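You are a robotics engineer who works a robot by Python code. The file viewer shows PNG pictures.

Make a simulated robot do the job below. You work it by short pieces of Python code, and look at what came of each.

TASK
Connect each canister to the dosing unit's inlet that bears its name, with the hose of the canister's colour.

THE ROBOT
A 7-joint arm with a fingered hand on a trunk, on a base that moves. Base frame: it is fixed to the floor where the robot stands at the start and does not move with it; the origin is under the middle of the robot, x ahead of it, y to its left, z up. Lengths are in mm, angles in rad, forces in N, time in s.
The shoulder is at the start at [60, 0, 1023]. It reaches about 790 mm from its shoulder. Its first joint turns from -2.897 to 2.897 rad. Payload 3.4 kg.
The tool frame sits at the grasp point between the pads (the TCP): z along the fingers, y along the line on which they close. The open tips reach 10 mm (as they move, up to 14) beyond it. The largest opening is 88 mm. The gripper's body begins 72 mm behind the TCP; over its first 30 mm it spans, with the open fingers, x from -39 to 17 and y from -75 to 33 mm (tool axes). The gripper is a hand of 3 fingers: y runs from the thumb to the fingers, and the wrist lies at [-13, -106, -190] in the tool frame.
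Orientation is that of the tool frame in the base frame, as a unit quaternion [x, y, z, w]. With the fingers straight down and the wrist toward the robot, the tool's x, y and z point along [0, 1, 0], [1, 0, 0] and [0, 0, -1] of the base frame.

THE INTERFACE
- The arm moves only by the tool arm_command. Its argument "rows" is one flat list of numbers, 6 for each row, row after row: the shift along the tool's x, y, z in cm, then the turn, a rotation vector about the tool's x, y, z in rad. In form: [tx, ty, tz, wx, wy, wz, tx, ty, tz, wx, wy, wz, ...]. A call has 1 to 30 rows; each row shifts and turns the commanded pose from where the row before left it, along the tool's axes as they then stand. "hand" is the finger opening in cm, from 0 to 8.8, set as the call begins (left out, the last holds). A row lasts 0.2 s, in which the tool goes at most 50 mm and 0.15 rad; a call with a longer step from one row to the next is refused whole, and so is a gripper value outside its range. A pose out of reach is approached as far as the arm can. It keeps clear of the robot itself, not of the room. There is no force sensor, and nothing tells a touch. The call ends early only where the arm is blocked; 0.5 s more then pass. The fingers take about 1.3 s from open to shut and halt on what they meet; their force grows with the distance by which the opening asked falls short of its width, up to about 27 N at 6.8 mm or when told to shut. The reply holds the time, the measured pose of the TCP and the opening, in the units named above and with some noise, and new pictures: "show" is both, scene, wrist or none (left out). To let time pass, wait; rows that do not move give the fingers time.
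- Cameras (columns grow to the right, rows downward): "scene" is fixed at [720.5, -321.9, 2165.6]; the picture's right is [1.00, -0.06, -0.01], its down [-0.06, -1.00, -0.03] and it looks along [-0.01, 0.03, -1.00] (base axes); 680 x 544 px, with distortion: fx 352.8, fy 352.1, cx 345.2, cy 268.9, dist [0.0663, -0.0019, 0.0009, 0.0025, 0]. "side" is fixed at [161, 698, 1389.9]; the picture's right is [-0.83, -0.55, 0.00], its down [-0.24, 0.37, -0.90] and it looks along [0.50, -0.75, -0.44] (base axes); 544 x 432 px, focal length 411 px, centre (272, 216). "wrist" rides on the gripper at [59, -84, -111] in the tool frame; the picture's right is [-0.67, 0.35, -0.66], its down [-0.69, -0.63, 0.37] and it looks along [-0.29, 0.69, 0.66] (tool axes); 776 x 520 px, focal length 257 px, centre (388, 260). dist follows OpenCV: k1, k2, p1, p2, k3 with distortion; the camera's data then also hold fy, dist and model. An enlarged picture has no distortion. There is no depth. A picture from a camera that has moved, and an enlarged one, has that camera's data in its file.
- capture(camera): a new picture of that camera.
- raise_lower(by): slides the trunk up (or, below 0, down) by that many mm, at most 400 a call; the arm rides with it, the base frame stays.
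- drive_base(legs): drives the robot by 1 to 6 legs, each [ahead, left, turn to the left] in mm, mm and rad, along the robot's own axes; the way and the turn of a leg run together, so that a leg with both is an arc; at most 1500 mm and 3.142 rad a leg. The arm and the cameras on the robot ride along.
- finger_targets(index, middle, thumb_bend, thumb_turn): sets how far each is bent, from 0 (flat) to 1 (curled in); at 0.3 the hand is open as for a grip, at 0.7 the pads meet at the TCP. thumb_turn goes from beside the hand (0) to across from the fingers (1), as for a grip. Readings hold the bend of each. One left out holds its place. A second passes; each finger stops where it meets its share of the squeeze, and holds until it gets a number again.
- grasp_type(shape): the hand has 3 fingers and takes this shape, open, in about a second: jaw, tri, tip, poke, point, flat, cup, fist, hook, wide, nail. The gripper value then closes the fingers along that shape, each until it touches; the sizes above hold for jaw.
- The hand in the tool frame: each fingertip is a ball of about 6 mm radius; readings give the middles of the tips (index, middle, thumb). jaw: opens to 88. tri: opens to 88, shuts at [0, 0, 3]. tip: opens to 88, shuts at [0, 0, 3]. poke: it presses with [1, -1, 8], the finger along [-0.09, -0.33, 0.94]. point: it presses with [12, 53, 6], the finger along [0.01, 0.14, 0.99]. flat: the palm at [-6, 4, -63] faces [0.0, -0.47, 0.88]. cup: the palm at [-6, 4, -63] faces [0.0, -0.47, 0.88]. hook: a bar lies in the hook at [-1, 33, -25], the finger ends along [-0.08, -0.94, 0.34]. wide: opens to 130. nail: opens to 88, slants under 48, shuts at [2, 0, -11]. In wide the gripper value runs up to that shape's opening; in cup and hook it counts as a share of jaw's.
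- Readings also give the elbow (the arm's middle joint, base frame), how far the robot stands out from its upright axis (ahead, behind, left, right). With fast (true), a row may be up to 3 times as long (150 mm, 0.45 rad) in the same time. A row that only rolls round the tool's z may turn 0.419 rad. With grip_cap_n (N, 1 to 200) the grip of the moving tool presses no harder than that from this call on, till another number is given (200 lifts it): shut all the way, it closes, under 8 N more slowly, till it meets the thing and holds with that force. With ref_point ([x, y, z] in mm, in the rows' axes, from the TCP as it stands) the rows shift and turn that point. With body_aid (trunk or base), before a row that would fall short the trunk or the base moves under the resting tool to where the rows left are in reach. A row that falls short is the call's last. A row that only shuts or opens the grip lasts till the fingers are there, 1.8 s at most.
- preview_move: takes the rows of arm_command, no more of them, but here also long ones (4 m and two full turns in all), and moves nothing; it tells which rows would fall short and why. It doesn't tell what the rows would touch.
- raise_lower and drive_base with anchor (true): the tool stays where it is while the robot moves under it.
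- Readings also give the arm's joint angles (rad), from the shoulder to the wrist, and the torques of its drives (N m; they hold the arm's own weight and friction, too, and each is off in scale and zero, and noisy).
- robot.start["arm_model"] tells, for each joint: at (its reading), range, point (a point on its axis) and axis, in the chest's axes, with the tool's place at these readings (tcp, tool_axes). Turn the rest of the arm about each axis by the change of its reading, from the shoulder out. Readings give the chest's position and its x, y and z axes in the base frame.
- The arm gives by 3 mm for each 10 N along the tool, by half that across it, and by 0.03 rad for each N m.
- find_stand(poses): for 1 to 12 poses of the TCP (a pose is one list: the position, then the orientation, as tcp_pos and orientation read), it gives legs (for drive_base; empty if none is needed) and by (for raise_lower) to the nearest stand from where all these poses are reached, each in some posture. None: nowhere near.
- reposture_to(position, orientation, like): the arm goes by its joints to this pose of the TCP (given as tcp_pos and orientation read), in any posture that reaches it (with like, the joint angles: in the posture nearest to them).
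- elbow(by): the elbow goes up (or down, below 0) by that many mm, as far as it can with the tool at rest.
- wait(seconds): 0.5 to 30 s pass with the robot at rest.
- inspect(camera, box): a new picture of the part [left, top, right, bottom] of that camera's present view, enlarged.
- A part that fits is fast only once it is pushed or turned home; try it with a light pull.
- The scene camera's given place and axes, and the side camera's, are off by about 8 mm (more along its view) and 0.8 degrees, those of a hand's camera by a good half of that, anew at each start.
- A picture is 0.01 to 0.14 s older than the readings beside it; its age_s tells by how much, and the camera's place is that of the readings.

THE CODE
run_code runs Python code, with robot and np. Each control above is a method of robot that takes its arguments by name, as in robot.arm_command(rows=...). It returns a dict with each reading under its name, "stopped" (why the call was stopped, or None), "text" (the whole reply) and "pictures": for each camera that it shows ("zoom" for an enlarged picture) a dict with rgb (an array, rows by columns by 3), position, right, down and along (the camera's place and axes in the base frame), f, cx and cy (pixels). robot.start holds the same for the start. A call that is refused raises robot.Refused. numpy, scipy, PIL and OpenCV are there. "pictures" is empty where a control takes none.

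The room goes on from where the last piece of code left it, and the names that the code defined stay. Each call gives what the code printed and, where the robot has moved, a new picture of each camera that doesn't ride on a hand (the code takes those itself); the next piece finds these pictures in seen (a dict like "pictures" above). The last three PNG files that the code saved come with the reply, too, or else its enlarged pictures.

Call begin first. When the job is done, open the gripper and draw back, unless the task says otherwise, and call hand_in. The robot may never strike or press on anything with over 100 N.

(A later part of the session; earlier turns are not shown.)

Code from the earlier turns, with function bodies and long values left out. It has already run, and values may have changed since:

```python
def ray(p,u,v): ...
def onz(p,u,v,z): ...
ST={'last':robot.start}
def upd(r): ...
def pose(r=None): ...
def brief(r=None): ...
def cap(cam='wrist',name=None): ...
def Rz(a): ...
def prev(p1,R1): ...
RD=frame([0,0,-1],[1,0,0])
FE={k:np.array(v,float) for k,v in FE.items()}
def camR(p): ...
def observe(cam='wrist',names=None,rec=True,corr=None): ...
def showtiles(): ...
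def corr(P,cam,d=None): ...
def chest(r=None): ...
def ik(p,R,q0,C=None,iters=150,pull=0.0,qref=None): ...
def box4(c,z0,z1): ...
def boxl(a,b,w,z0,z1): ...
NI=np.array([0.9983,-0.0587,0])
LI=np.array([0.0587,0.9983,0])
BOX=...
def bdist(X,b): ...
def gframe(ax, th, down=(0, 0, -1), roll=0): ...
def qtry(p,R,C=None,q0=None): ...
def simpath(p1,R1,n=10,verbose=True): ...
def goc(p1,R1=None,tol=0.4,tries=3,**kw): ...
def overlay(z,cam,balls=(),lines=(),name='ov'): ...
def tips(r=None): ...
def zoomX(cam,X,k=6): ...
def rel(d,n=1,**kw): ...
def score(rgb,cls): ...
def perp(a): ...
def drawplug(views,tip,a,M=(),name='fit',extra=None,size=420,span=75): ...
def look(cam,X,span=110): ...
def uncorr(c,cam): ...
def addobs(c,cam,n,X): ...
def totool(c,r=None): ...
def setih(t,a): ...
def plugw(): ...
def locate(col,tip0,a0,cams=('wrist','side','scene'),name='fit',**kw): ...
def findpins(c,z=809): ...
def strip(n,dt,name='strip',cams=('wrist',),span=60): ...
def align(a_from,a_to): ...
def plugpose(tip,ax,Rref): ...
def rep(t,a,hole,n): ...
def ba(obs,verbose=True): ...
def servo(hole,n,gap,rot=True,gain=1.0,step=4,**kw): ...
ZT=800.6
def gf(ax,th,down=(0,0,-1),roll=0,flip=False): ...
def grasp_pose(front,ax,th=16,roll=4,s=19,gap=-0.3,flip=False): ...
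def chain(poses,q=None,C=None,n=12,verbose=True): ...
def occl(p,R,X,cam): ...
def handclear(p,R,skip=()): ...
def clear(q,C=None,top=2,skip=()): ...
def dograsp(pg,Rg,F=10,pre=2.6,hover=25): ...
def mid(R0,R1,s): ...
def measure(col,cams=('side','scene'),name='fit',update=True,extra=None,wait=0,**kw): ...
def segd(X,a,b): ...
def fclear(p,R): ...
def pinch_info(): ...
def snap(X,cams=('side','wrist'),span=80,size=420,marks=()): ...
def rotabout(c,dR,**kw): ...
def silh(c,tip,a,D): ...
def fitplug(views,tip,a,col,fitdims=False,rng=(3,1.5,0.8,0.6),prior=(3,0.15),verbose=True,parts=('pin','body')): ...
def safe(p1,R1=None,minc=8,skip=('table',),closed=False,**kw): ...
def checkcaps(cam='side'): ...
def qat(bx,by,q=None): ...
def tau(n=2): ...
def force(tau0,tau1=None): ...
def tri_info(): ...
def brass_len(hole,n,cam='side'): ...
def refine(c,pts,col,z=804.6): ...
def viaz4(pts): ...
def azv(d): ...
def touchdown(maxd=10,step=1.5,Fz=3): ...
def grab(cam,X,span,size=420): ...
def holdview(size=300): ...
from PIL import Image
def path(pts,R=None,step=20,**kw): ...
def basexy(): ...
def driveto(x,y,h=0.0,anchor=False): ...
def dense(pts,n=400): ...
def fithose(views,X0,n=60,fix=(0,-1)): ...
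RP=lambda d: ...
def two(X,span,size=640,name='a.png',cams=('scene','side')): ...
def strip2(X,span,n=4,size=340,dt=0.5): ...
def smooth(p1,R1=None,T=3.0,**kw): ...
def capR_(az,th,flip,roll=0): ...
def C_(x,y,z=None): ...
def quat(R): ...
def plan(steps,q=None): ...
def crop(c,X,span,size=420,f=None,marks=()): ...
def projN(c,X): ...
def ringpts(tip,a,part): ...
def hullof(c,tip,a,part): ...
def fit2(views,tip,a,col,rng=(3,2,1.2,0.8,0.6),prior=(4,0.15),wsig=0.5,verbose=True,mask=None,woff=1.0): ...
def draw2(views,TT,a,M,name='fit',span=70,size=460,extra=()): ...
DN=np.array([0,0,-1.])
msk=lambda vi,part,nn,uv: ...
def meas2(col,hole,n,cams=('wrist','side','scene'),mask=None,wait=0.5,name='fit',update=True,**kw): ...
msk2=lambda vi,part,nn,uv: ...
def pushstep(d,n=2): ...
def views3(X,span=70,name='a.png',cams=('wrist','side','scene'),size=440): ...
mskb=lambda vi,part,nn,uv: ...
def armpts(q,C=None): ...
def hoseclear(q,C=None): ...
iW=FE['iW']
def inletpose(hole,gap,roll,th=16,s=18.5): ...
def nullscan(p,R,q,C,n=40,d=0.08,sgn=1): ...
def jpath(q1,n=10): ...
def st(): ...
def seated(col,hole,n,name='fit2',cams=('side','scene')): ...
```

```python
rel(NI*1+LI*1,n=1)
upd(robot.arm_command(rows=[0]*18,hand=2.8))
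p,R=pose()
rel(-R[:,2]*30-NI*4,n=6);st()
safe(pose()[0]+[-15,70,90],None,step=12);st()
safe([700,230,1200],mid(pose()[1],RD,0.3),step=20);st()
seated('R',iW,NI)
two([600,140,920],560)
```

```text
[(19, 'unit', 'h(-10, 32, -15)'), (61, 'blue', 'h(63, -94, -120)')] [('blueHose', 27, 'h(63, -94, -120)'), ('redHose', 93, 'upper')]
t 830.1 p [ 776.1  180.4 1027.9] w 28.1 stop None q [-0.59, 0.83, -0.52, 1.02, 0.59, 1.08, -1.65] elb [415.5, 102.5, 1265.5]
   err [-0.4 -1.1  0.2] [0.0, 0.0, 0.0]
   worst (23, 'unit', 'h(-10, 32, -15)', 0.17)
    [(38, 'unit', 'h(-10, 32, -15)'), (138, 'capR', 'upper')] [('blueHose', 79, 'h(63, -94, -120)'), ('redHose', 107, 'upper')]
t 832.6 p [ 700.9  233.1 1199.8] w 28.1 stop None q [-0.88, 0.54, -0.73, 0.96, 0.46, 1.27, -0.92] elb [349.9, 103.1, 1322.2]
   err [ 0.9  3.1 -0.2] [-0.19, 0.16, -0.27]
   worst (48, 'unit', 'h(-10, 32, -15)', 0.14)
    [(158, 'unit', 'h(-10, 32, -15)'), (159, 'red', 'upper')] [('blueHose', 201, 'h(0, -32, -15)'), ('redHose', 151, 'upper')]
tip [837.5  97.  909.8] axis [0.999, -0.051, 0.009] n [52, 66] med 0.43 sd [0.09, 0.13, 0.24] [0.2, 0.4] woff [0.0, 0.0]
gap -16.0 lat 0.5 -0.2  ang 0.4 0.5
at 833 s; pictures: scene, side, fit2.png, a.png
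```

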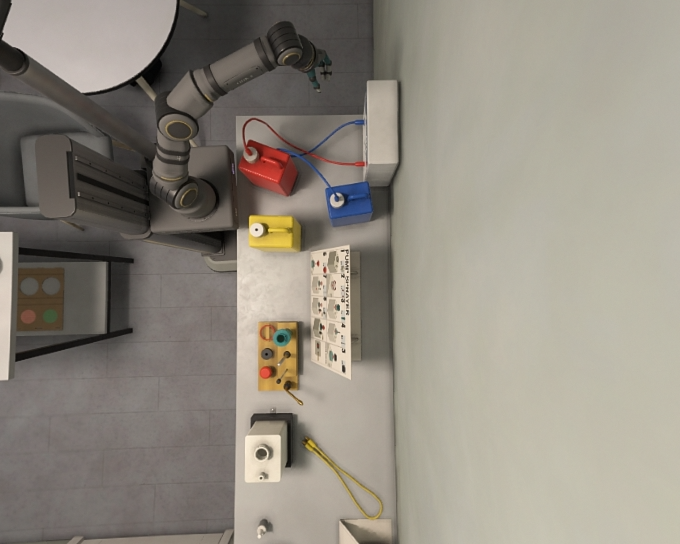

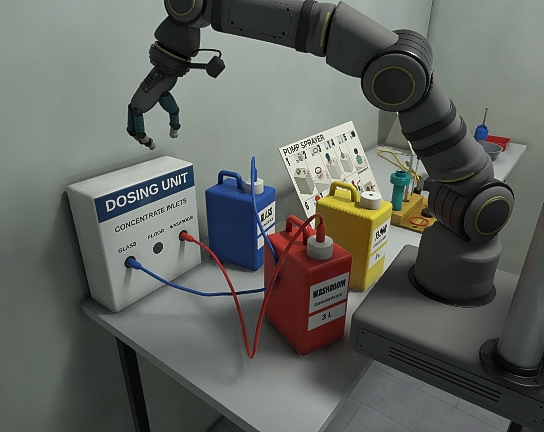

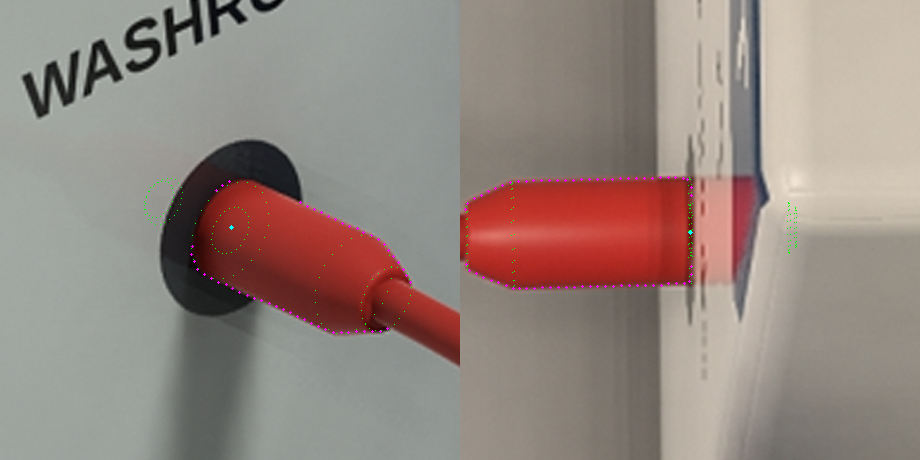

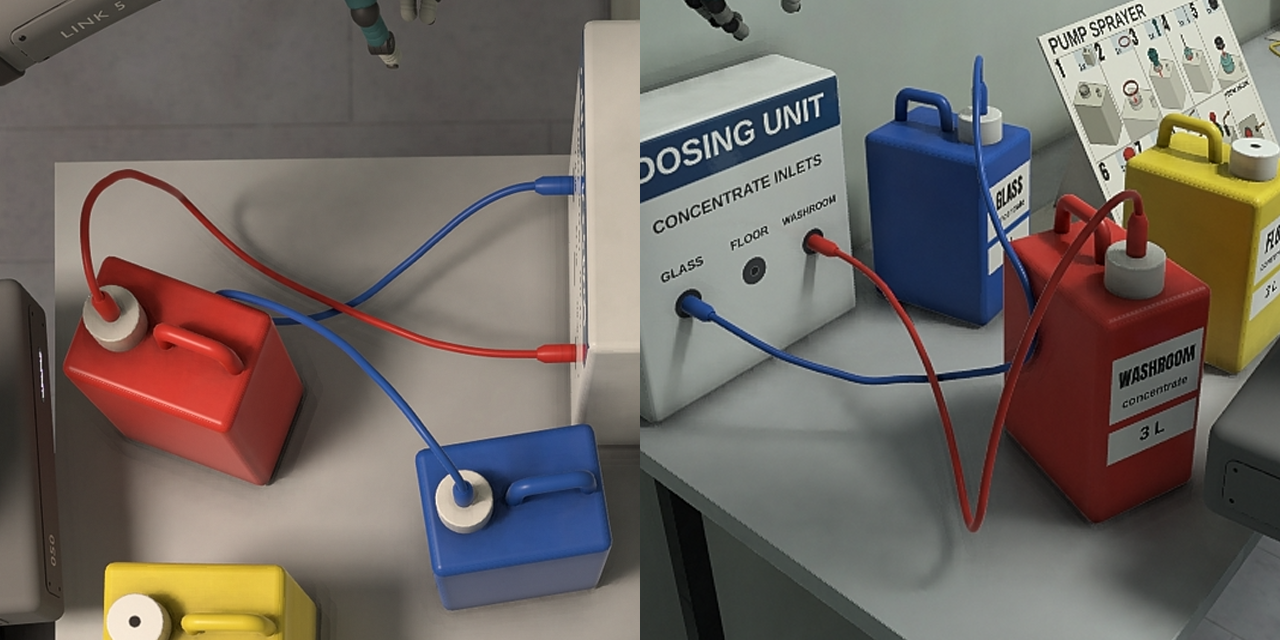

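```python
seated('R',FE['cR'],DN,name='f1')
c=look('scene',[660,-1010,805],span=420);Image.fromarray(c['rgb']).save('cs.png');cY_=c;print(c['rgb'].shape)
safe([560,100,1330],RD,step=25)
driveto(60,-20)
```

```text
tip [ 444.6  119.1 1010.8] axis [0.009, -0.018, -1.0] n [58, 50] med 0.38 sd [0.16, 0.25, 0.11] [0.4, 0.2] woff [0.0, 0.0]
gap -16.4 lat 0.3 0.5  ang 0.5 1.0
(545, 680, 3)
t 835.9 p [ 561.8  100.3 1329. ] w 28.1 stop None q [-1.27, -0.35, -0.59, 1.46, -0.58, 1.44, 0.58] elb [229.1, -69.7, 1368.0]
   err [ 1.8  0.3 -1. ] [-0.16, 0.0, 0.0]
   worst (159, 'red', 'upper', 0.09)
[-112.63337477767506, -16.574766550144503, -0.002] -> [ 58.6 -20.9   0. ] None
t 837.4 p [ 449.1   83.3 1328.5] w 28.1 stop None q [-1.27, -0.36, -0.58, 1.46, -0.58, 1.44, 0.58] elb [118.0, -85.6, 1365.6]
at 837 s; pictures: scene, side, f1.png, cs.png
```

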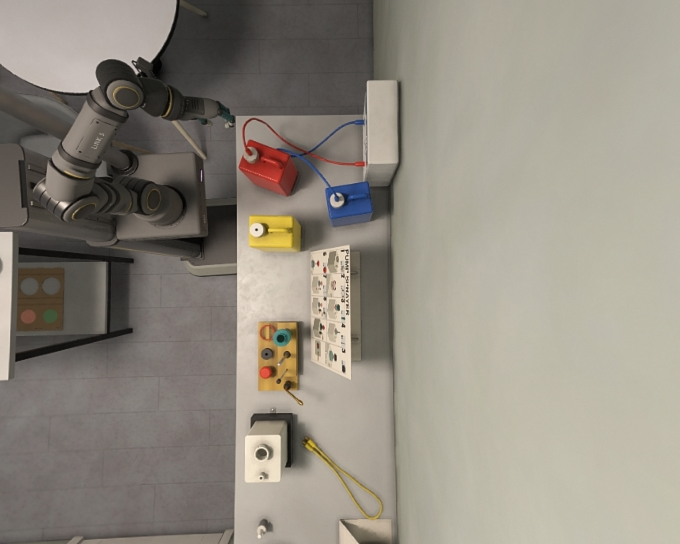

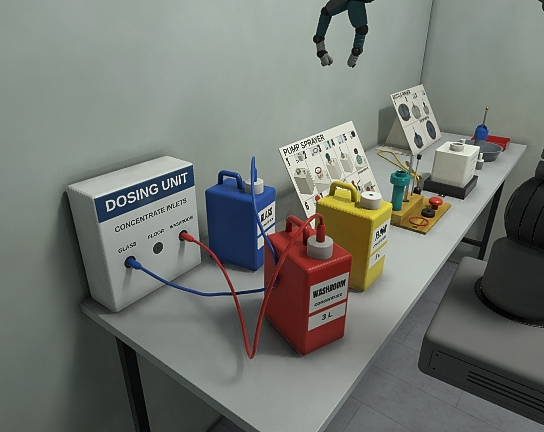

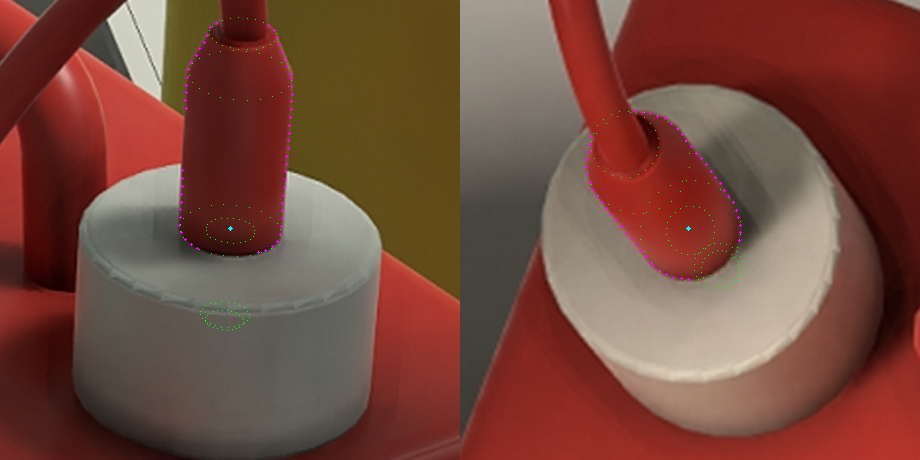

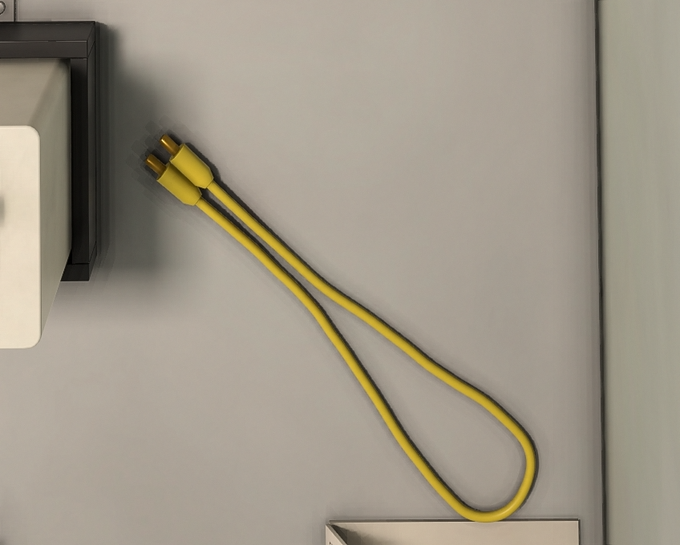

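```python
pts=[(210,183),(250,222),(290,262),(330,292),(370,318),(410,348),(445,375),(485,400),(515,430),(530,465),(520,498),(490,517),(460,505),(430,473),(395,425),(360,372),(325,322),(295,288),(250,245),(198,200)]
W,L=refine(cY_,pts,'Y');print(L[-1],W[::40].round().astype(int).tolist())
print([onz(cY_,u,v,804.6).round(1) for u,v in [(400,385),(470,130),(597,300),(165,137),(150,157)]])
driveto(60,-1000)
driveto(105,-1000)
upd(robot.grasp_type(shape='poke'));print(ST['last']['fingertips'],basexy())
```

```text
710.9799678867766 [[565, -931], [597, -966], [631, -999], [667, -1031], [703, -1061], [740, -1091], [777, -1121], [793, -1162], [761, -1194], [723, -1170], [697, -1130], [674, -1088], [649, -1048], [621, -1010], [589, -974]]
[array([  699.5, -1091.6,   804.6]), array([ 766.8, -904.2,  804.6]), array([  853.9, -1038.2,   804.6]), array([ 533.4, -893.5,  804.6]), array([ 520.9, -907.8,  804.6])]
[-1.5373018940472594, -979.0997940470045, -0.003] -> [   67.3 -1012.8     0. ] None
t 842.4 p [ 454.  -905.3 1329.1] w 28.1 stop None q [-1.27, -0.36, -0.58, 1.46, -0.58, 1.44, 0.58] elb [127.7, -1076.0, 1364.2]
[37.92428032349957, 12.119363099792915, -0.018] -> [ 103.  -999.3   -0. ] None
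t 843.6 p [ 493.4 -897.7 1327.5] w 28.1 stop None q [-1.27, -0.36, -0.58, 1.46, -0.58, 1.44, 0.58] elb [162.5, -1064.8, 1367.3]
[[0.8, 6.3, 3.9], [-7.9, -2.2, -34.0], [10.3, 3.1, -33.0]] [ 102.9 -999.3   -0. ]
at 845 s; pictures: scene, side
```

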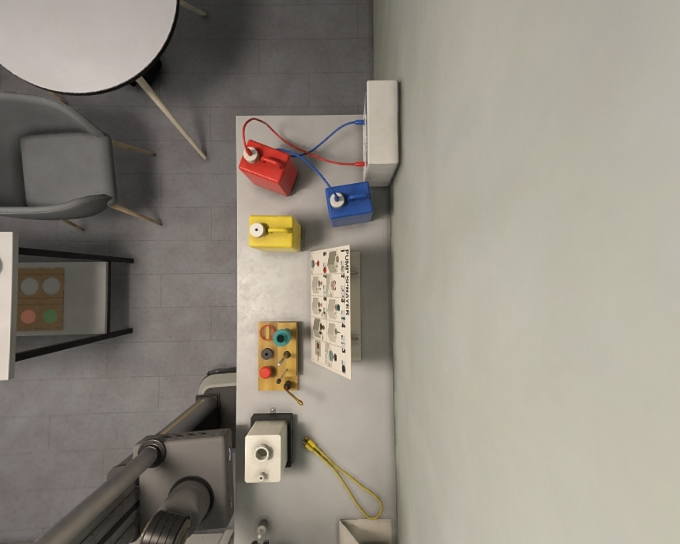

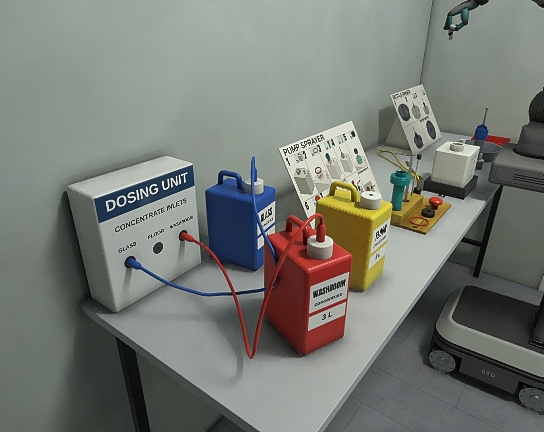

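```python
Rk=RP(14);ft=np.array([0.8,6.3,3.9])
def tipat(x,y,z=ZT+6): return np.array([x,y,z])-Rk@ft
plan([([660,-1060,1000],Rk),(tipat(700,-1092,830),Rk),(tipat(700,-1092),Rk),(tipat(762,-905),Rk)])
safe([660,-1060,1000],Rk,step=30)
safe(tipat(700,-1092,830),Rk,step=15)
goc(tipat(700,-1092,811),Rk,step=6,tol=1,tries=1)
t0=touchdown(maxd=9,step=1.2,Fz=1.5)
two([690,-1020,805],380,cams=('scene',));cap('wrist','w')
```

```text
[-2.39, -0.35, -2.55, 2.05, -0.3, -0.07, 0.03] fail 0 minj6 0.03 maxstep 0.59 worst (87, 'card4', 'h(-14, 30, -72)', 1.0) end [(87, 'card4', 'h(-14, 30, -72)'), (116, 'tank', 'h(63, -94, -120)')]
[-2.36, -1.01, -2.55, 1.79, 0.02, -0.34, -0.67] fail 0 minj6 0.10 maxstep 0.22 worst (28, 'table', 'h(0, -32, -15)', 1.0) end [(28, 'table', 'h(0, -32, -15)'), (36, 'card3', 'h(-13, -52, -119)')]
[-2.36, -1.09, -2.55, 1.75, -0.0, -0.37, -0.69] fail 0 minj6 0.35 maxstep 0.01 worst (5, 'table', 'h(0, -32, -15)', 1.0) end [(5, 'table', 'h(0, -32, -15)'), (28, 'card3', 'h(-13, -52, -119)')]
[-2.84, -1.23, -2.48, 1.46, 0.69, -0.55, -1.14] fail 0 minj6 0.39 maxstep 0.10 worst (5, 'table', 'h(0, -32, -15)', 0.08) end [(5, 'table', 'h(0, -32, -15)'), (66, 'tank', 'fore')]
t 848.7 p [  659.6 -1061.7  1001.9] w 0.2 stop None q [-2.42, -0.35, -2.58, 2.04, -0.59, -0.07, 0.33] elb [263.0, -1061.2, 1347.0]
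   err [-0.4 -1.7  1.9] [0.19, 0.1, 0.43]
   worst (87, 'card4', 'h(-14, 30, -72)', 1.0)
t 852.0 p [  694.2 -1091.5   831.4] w 0.2 stop None q [-2.26, -1.09, -2.41, 1.78, 0.21, -0.36, -0.98] elb [334.3, -1172.5, 1208.8]
   err [ 1.3  1.3 -0.9] [0.02, 0.03, -0.16]
   worst (36, 'card3', 'h(-13, -52, -119)', 1.0)
t 853.7 p [  691.7 -1092.5   814.7] w 0.2 stop None q [-2.25, -1.15, -2.41, 1.76, 0.17, -0.38, -0.98] elb [335.7, -1176.8, 1198.3]
   err [-1.2  0.3  1.4] [0.08, 0.11, 0.01] [(10, 'table', 'h(0, -32, -15)'), (29, 'card3', 'h(-13, -52, -119)')]
touch [  693.1 -1093.6   806.7] [ 0.5 -0.8 -4. ] [805.5, 844.2, 839.7]
at 863 s; pictures: scene, side, a.png, w.png
```

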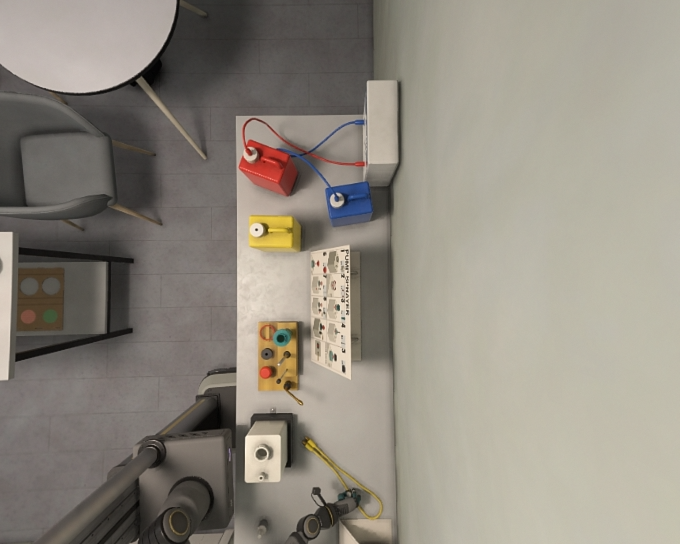

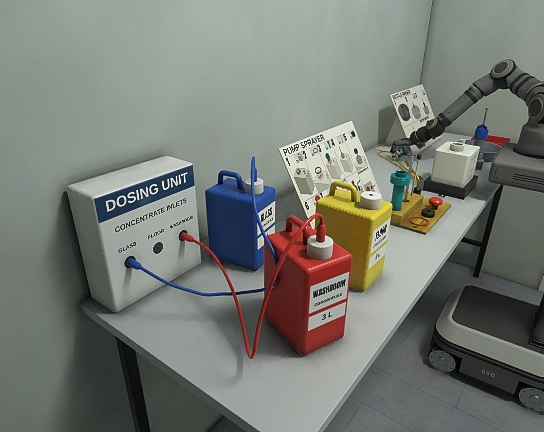

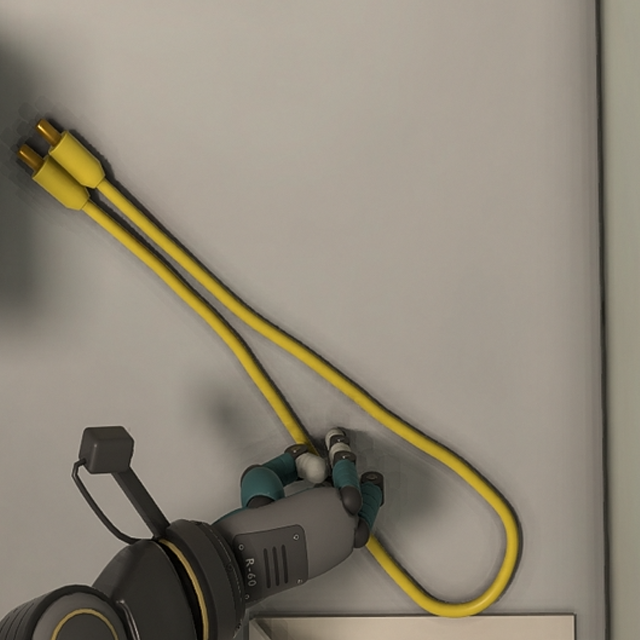

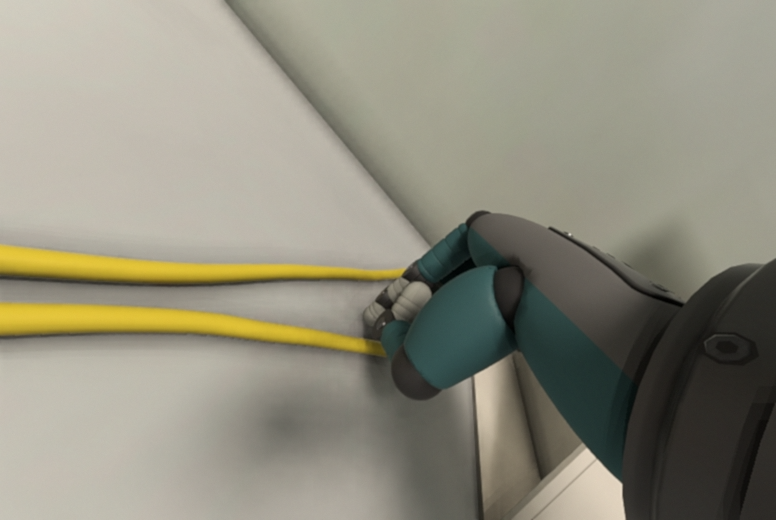

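```python
rel([0,0,1.3],n=1)
print(robot.preview_move(rows=[float(x) for x in list(pose()[1].T@np.array([65,190,0.])/10/20)+[0,0,0]]*20)['text'][:200])
rel([35,60,0],n=9);print(force(t0,tau(1)),tips()[0]);st()
two([690,-980,805],380,cams=('scene',),name='b.png')
rel([20,60,0],n=8);print(force(t0,tau(1)),tips()[0]);st();brief()
two([690,-980,805],380,cams=('scene',))
```

```text
every row is in reach
fingertips at the last pose, as now bent (base frame): [[761.0, -902.0, 804.0], [746.0, -912.0, 844.0], [748.0, -899.0, 839.0]]
[-2.   0.   1.2] [  728.6 -1031.2   805.4]
    [(73, 'tank', 'fore'), (85, 'card3', 'h(-13, -52, -119)')] [('blueHose', 908, 'h(63, -94, -120)'), ('redHose', 1081, 'h(63, -94, -120)')]
[-1.7 -1.2 -0.7] [ 747.7 -972.   806.3]
    [(62, 'tank', 'fore'), (88, 'wall', 'h(-12, 42, -35)')] [('blueHose', 849, 'h(63, -94, -120)'), ('redHose', 1028, 'h(63, -94, -120)')]
t 869.7 p [ 747.1 -974.   808.9] w 0.2 stop None q [-2.57, -1.28, -2.35, 1.54, 0.56, -0.52, -1.25] elb [391.3, -1114.3, 1162.8]
at 870 s; pictures: scene, side, b.png, a.png
```

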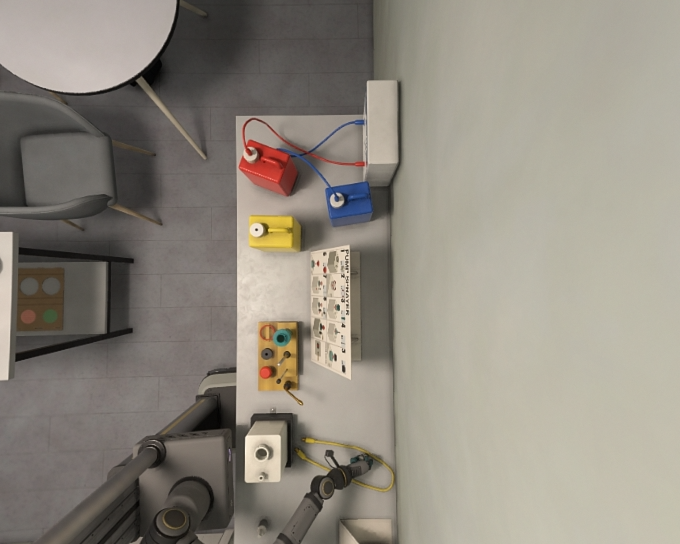

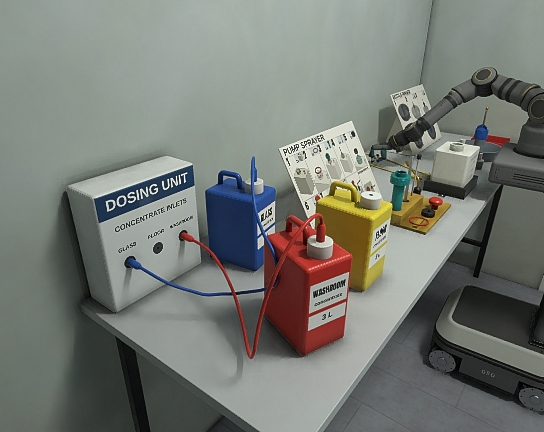

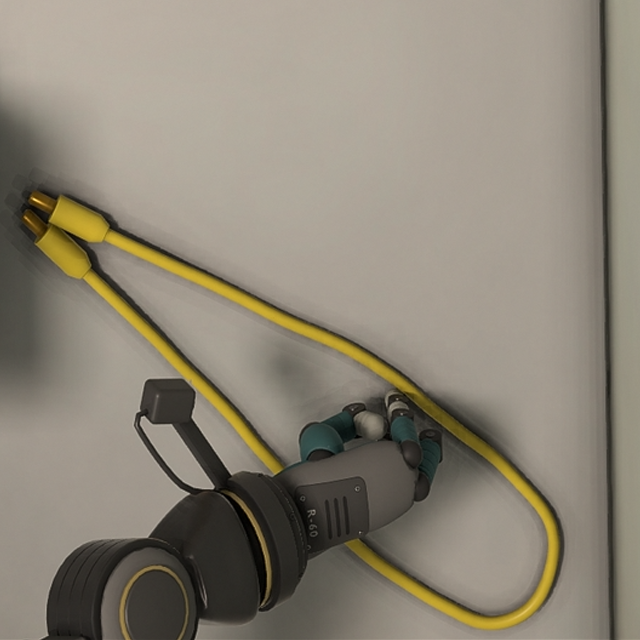

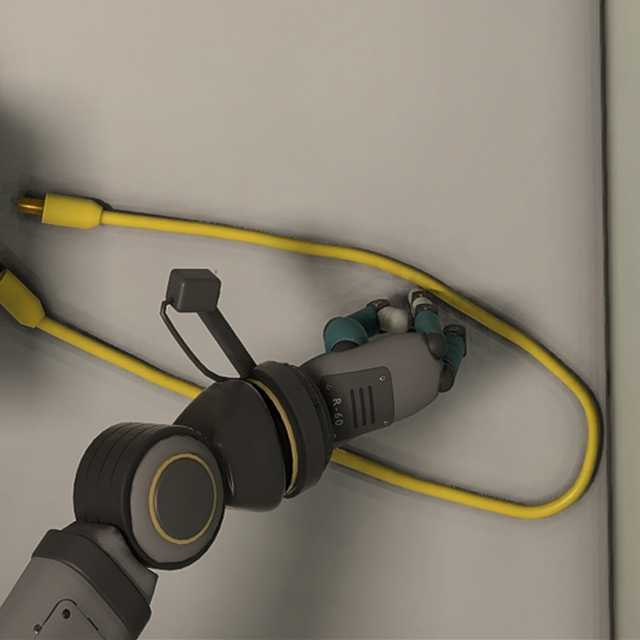

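```python
rel([-8,-8,25],n=3)
safe([680,-1000,1100],RP(10),step=25)
c=look('scene',[660,-1010,805],span=420);Image.fromarray(c['rgb']).save('cs.png');cY_=c
Rk=Rz(80)@RD;print(Rk.round(2).tolist())
q,ok=ik(tipat(585,-965),Rk,np.array([0.0,0.7,0.0,1.6,1.0,0.8,-2.0]));print(ok,q.round(2).tolist(),clear(q,skip=('table',)))
chain([(tipat(580,-1110),Rk)],q)
H=np.array([600,-1000,1200.]);RH=Rz(50)@RD
qH=chain([(tipat(585,-965,1000),Rk),(H,RH)],q)
jpath(qH)
```

```text
t 873.7 p [  679.9 -1001.3  1101.1] w 0.2 stop None q [-1.97, -0.64, -1.68, 1.8, 1.91, -0.63, -2.34] elb [256.4, -1129.8, 1321.6]
   err [-0.1 -1.3  1.1] [-0.19, -0.39, 0.31]
   worst (68, 'tank', 'wrist', 0.09)
[[-0.98, 0.17, 0.0], [0.17, 0.98, 0.0], [0.0, 0.0, -1.0]]
True [0.17, 0.91, -0.03, 1.66, 0.97, 0.85, -2.35] [(40, 'tank', 'h(63, -94, -120)'), (99, 'card4', 'wrist')]
[0.39, 1.04, -0.15, 1.41, 0.85, 1.12, -2.43] fail 0 minj6 0.87 maxstep 0.03 worst (14, 'table', 'h(10, 32, -15)', 1.0) end [(14, 'table', 'h(10, 32, -15)'), (19, 'card3', 'h(-13, -52, -119)')]
[0.09, 0.45, -0.12, 1.7, 0.78, 1.16, -1.98] fail 0 minj6 0.87 maxstep 0.05 worst (31, 'table', 'h(0, -32, -15)', 0.08) end [(104, 'tank', 'h(10, 32, -15)'), (137, 'card4', 'h(-13, -88, -166)')]
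[0.04, 0.17, -0.23, 1.43, 0.64, 1.29, -1.23] fail 0 minj6 1.17 maxstep 0.07 worst (115, 'tank', 'h(10, 32, -15)', 0.08) end [(165, 'tank', 'upper'), (199, 'neck', 'upper')]
0.0 [  680. -1002.  1101.] [(150, 'wall', 'h(-12, 42, -35)')] 880
0.1 [  707. -1029.  1199.] [(136, 'wall', 'h(-12, 42, -35)')] 916
0.2 [  710. -1040.  1290.] [(141, 'wall', 'h(-10, 32, -15)')] 944
0.3 [  700. -1031.  1360.] [(158, 'wall', 'h(-10, 32, -15)')] 960
0.4 [  685. -1007.  1401.] [(165, 'tank', 'upper')] 966
0.5 [ 674. -978. 1410.] [(165, 'tank', 'upper')] 965
0.6 [ 667. -954. 1390.] [(165, 'tank', 'upper')] 937
0.7 [ 660. -943. 1349.] [(165, 'tank', 'upper')] 910
0.8 [ 649. -949. 1297.] [(165, 'tank', 'upper')] 896
0.9 [ 630. -969. 1245.] [(165, 'tank', 'upper')] 899
1.0 [  600. -1000.  1200.] [(165, 'tank', 'upper')] 919
at 874 s; pictures: scene, side, cs.png
```

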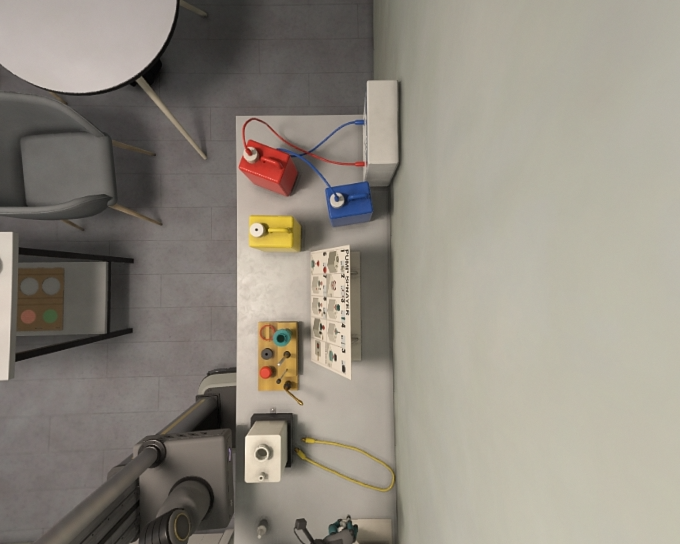

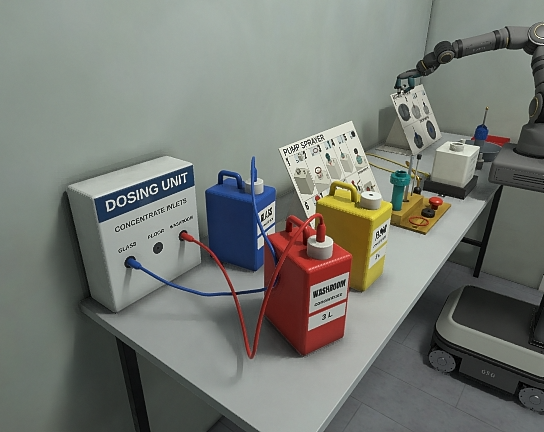

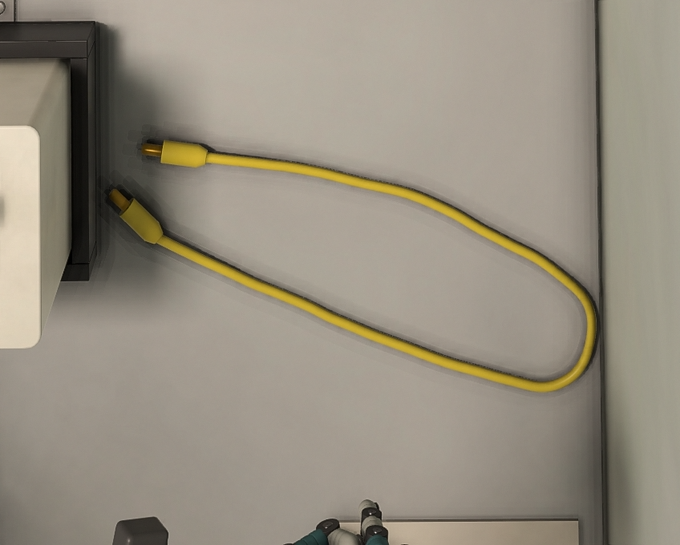

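```python
safe([620,-1000,1200],None,step=25)
try:
    r=upd(robot.reposture_to(position=[float(x) for x in H],orientation=quat(RH),like=[float(x) for x in qH]));brief()
except robot.Refused as e:
    print('refused',e);raise
Rk=Rz(93)@RD
safe(tipat(570,-965,1030),Rk,step=25)
safe(tipat(565,-962,830),Rk,step=15);st()
goc(tipat(565,-962,811),Rk,step=6,tol=1,tries=1)
t0=touchdown(maxd=9,step=1.2,Fz=1.5)
two([600,-1020,805],300,cams=('scene',));cap('wrist','w')
```

```text
t 875.2 p [ 619.6 -999.  1200. ] w 0.2 stop None q [-1.6, -0.62, -1.18, 1.81, 2.12, -0.88, -2.51] elb [198.3, -1140.6, 1330.7]
   err [-0.4  1.   0. ] [0.0, 0.0, 0.0]
   worst (161, 'wall', 'h(-12, 42, -35)', 0.17)
t 878.1 p [  599.2 -1000.   1199.6] w 0.2 stop None q [-0.03, 0.17, -0.31, 1.43, 0.65, 1.3, -1.24] elb [240.4, -1006.1, 1363.5]
t 880.1 p [ 570.5 -968.8 1035.1] w 0.2 stop None q [0.1, 0.44, -0.09, 1.6, 0.68, 1.35, -2.06] elb [304.8, -1014.3, 1331.7]
   err [-0.6  2.4  1.2] [0.35, -0.11, 0.32]
   worst (107, 'tank', 'h(10, 32, -15)', 1.0)
t 883.3 p [ 568.3 -970.8  832.4] w 0.2 stop None q [0.15, 0.86, -0.03, 1.66, 0.82, 0.97, -2.39] elb [381.4, -1031.5, 1255.3]
   err [ 2.2 -2.6 -1.5] [-0.24, 0.22, -0.25]
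   worst (52, 'tank', 'h(63, -94, -120)', 1.0)
    [(53, 'tank', 'h(63, -94, -120)'), (99, 'card4', 'fore')] [('blueHose', 895, 'h(-12, 42, -35)'), ('redHose', 1058, 'h(10, 42, -35)')]
t 884.9 p [ 566.4 -966.8  813.9] w 0.2 stop None q [0.16, 0.92, -0.02, 1.64, 0.82, 0.95, -2.41] elb [386.9, -1038.6, 1244.1]
   err [ 0.3  1.4 -1. ] [-0.12, 0.23, 0.32] [(18, 'table', 'h(-10, 32, -15)'), (51, 'tank', 'h(63, -94, -120)')]
touch [ 566.  -970.4  809.9] [ 0.4 -0.5 -2.3] [807.2, 849.1, 844.6]
at 891 s; pictures: scene, side, a.png, w.png
```

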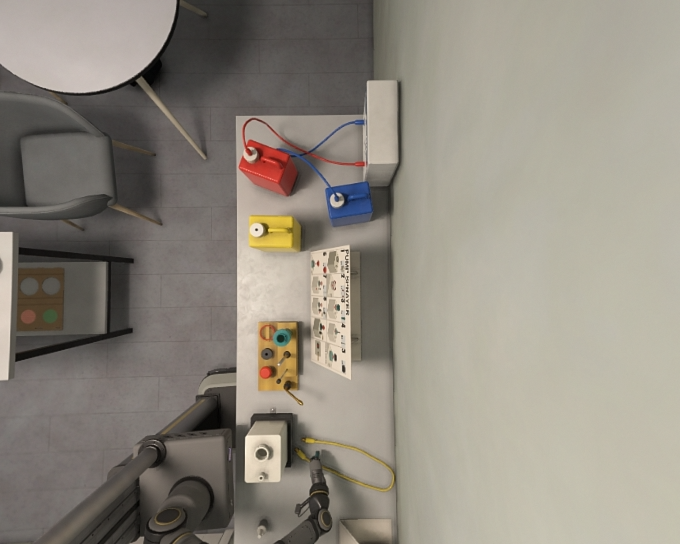

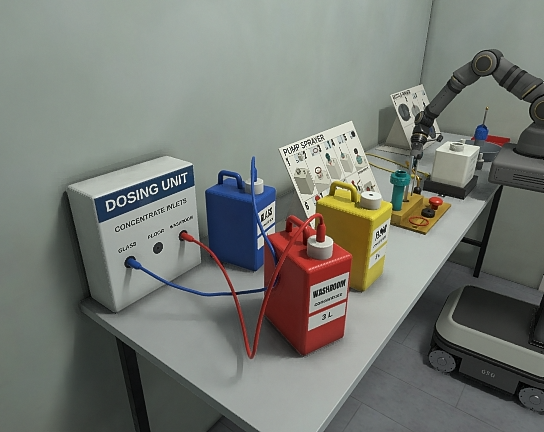

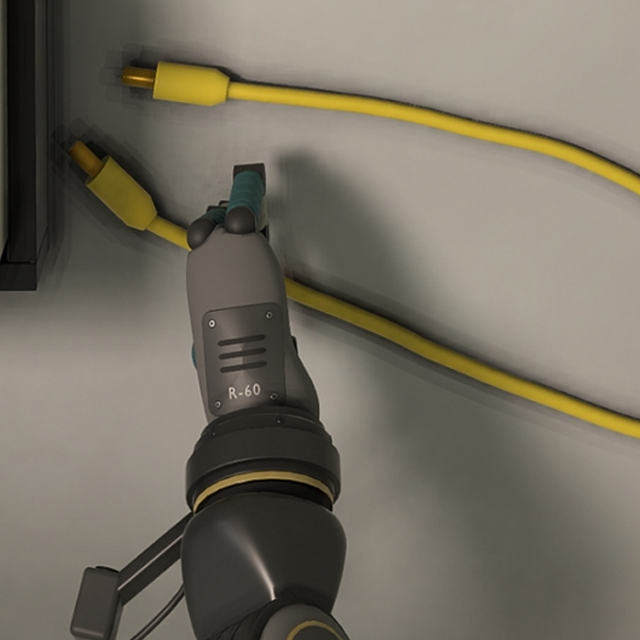

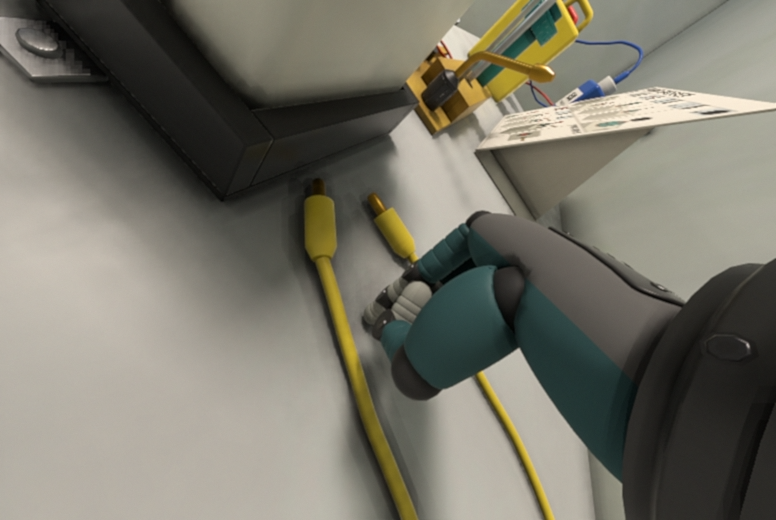

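```python
rel([0,0,0.6],n=1)
rel([-12,-80,0],n=11);print(force(t0,tau(1)),tips()[0]);st()
two([600,-1020,805],300,cams=('scene',),name='b.png')
rel([-8,-70,0],n=10);print(force(t0,tau(1)),tips()[0]);st();brief()
two([640,-1020,805],420,cams=('scene',));cap('wrist','w')
```

```text
[ 0.2 -0.5 -0.4] [  550.9 -1050.9   807.5]
    [(55, 'tank', 'h(10, 42, -35)'), (56, 'card3', 'h(-13, -70, -143)')] [('blueHose', 980, 'h(-12, 42, -35)'), ('redHose', 1094, 'upper')]
[-0.3 -1.   1.7] [  543.4 -1117.1   806.9]
    [(38, 'card3', 'h(-13, -52, -119)'), (64, 'card4', 'wrist')] [('blueHose', 1035, 'elbow'), ('redHose', 1094, 'upper')]
t 897.5 p [  545.7 -1118.5   810.4] w 0.2 stop None q [0.41, 1.01, -0.13, 1.46, 0.7, 1.18, -2.58] elb [379.4, -1098.2, 1220.2]
at 897 s; pictures: scene, side, b.png, a.png, w.png
```

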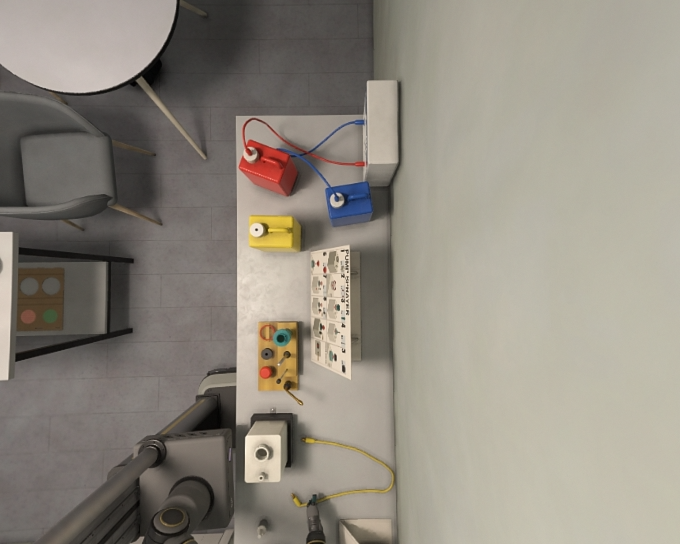

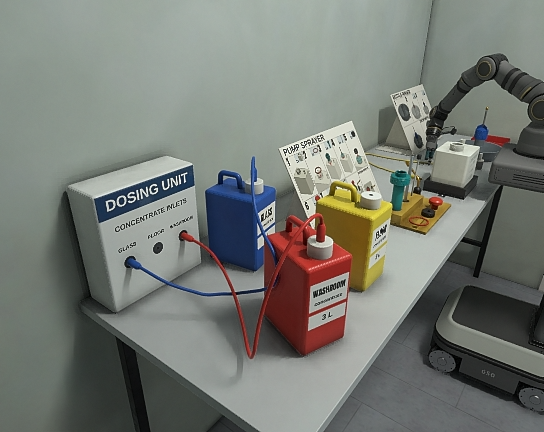

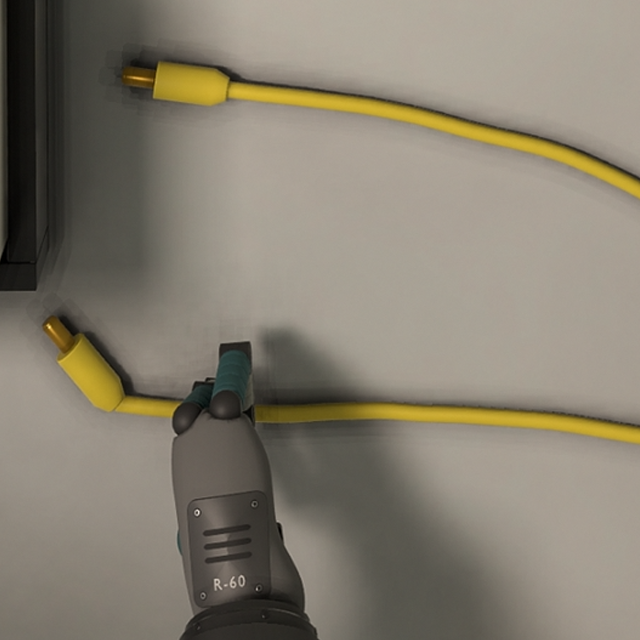

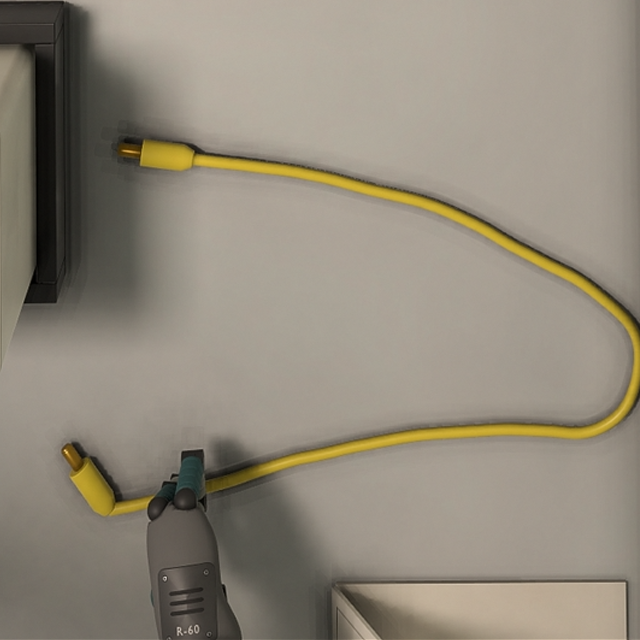

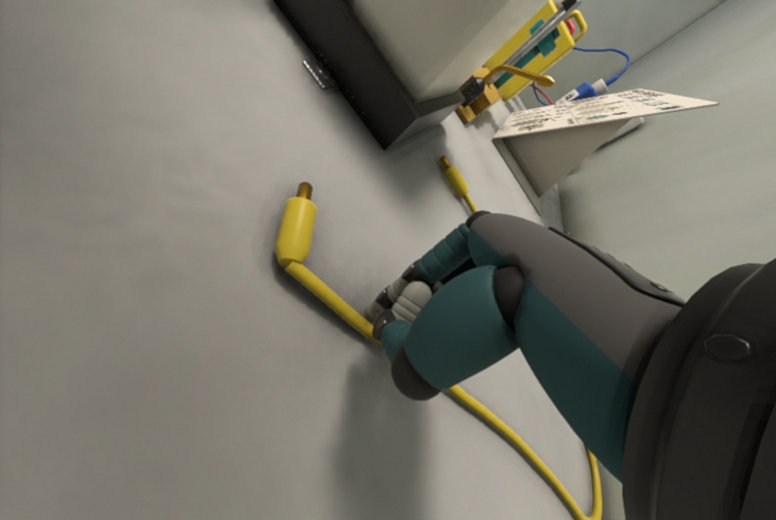

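```python
rel([0,25,3],n=5);rel([0,10,30],n=4)
safe([580,-1040,1080],None,step=20)
upd(robot.grasp_type(shape='tri'));upd(robot.arm_command(rows=[0]*6,hand=2.6))
safe([560,-1020,1150],RP(0),step=20)
c=look('scene',[560,-1050,805],span=420);Image.fromarray(c['rgb']).save('cs.png');cY_=c
cw=corr(cap('wrist','w'),'wrist')
cd=look('side',[420,-1250,900],span=500);Image.fromarray(cd['rgb']).save('cd.png')
```

```text
t 903.2 p [  577.1 -1040.8  1080.2] w 0.2 stop None q [0.23, 0.48, -0.13, 1.39, 0.64, 1.58, -2.08] elb [312.6, -1038.2, 1325.9]
   err [-2.9 -0.8  0.2] [-0.11, -0.0, 0.0]
   worst (62, 'card4', 'wrist', 0.22)
t 909.3 p [  561.1 -1020.3  1150.2] w 24.1 stop None q [0.16, -0.2, 0.04, 2.0, 0.12, 0.7, -0.18] elb [146.6, -993.9, 1373.5]
   err [ 1.1 -0.3  0.2] [0.0, -0.65, -0.4]
   worst (136, 'card4', 'h(0, -44, -35)', 0.06)
at 909 s; pictures: scene, side, cs.png, w.png, cd.png
```

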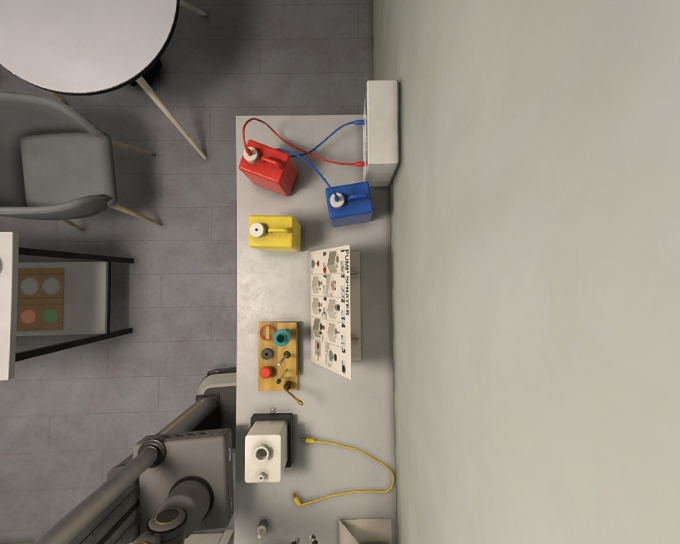

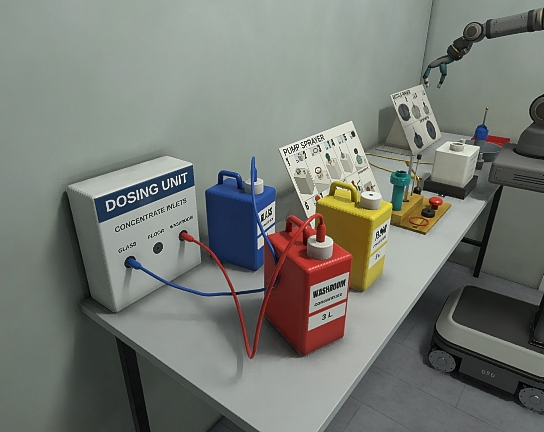

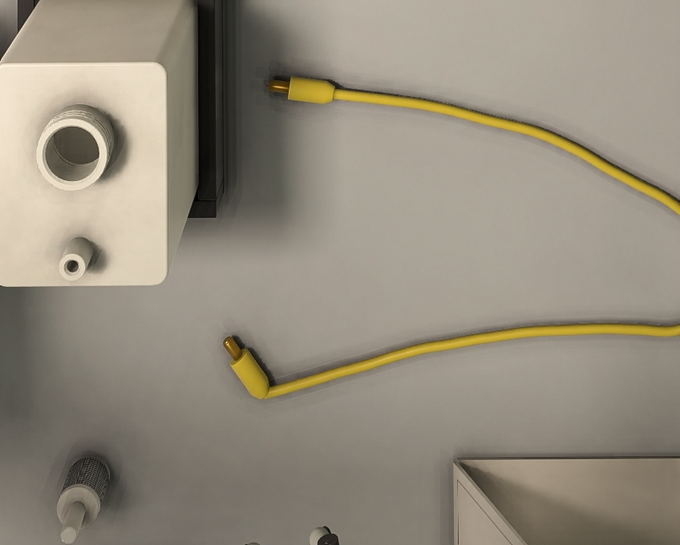

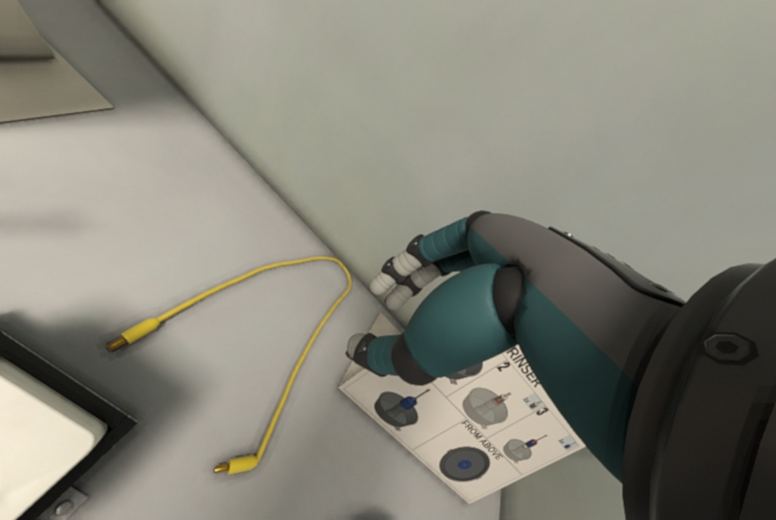

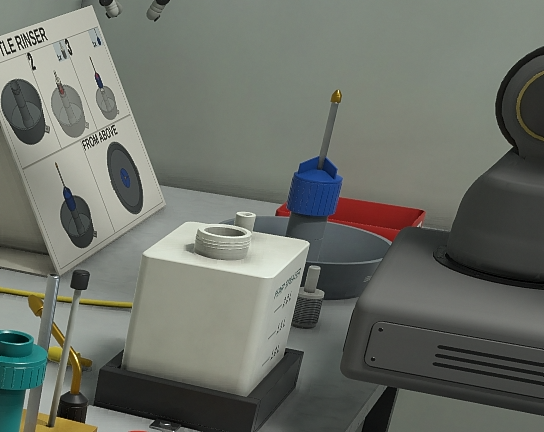

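```python
def yscore(rgb):
    s=score(rgb,'Y');return s,s
def tri2(a,ua,b,ub):
    o1,d1=ray(a,*ua);o2,d2=ray(b,*ub);A=np.c_[d1,-d2];s=np.linalg.lstsq(A,o2-o1,rcond=None)[0];return (o1+d1*s[0]+o2+d2*s[1])/2,np.linalg.norm(o1+d1*s[0]-o2-d2*s[1])
print(tri2(cY_,(68,537),cd,(314,267)))
o,d=ray(cd,336,92);print(o+d*(-1390-o[1])/d[1])
BOX['small']=(np.array([352.,-1195]),np.array([1.,0]),20.,20.,800.6,885)
BOX['rinser']=(np.array([395.,-1390]),np.array([1.,0]),45.,60.,800.6,1070)
BOX['bowl']=(np.array([400.,-1390]),np.array([1.,0]),120.,120.,800.6,870)
t0=onz(cY_,227,338,808.2);r0=onz(cY_,265,394,808.2);a0=(t0-r0)/np.linalg.norm(t0-r0);print(t0,a0)
V=[look(c,t0-a0*20,span=110) for c in ('wrist','scene')]
tA,aA,M,TT=fit2(V,t0,a0,'Y',woff=3,rng=(5,3,2,1.2,0.8,0.6));draw2(V,TT,aA,M)
```

```text
(array([  358.2, -1186.3,   866.5]), np.float64(1.2768353925565934))
[  400.8 -1390.   1021.5]
[  470.9 -1086.1   808.2] [-0.5  0.9  0. ]
tip [  470.6 -1090.2   805.3] axis [-0.52, 0.854, 0.019] n [93, 55] med 0.42 sd [0.11, 0.11, 0.38] [0.1, 0.8] woff [0.0, 0.0]
at 909 s; pictures: fit.png
```

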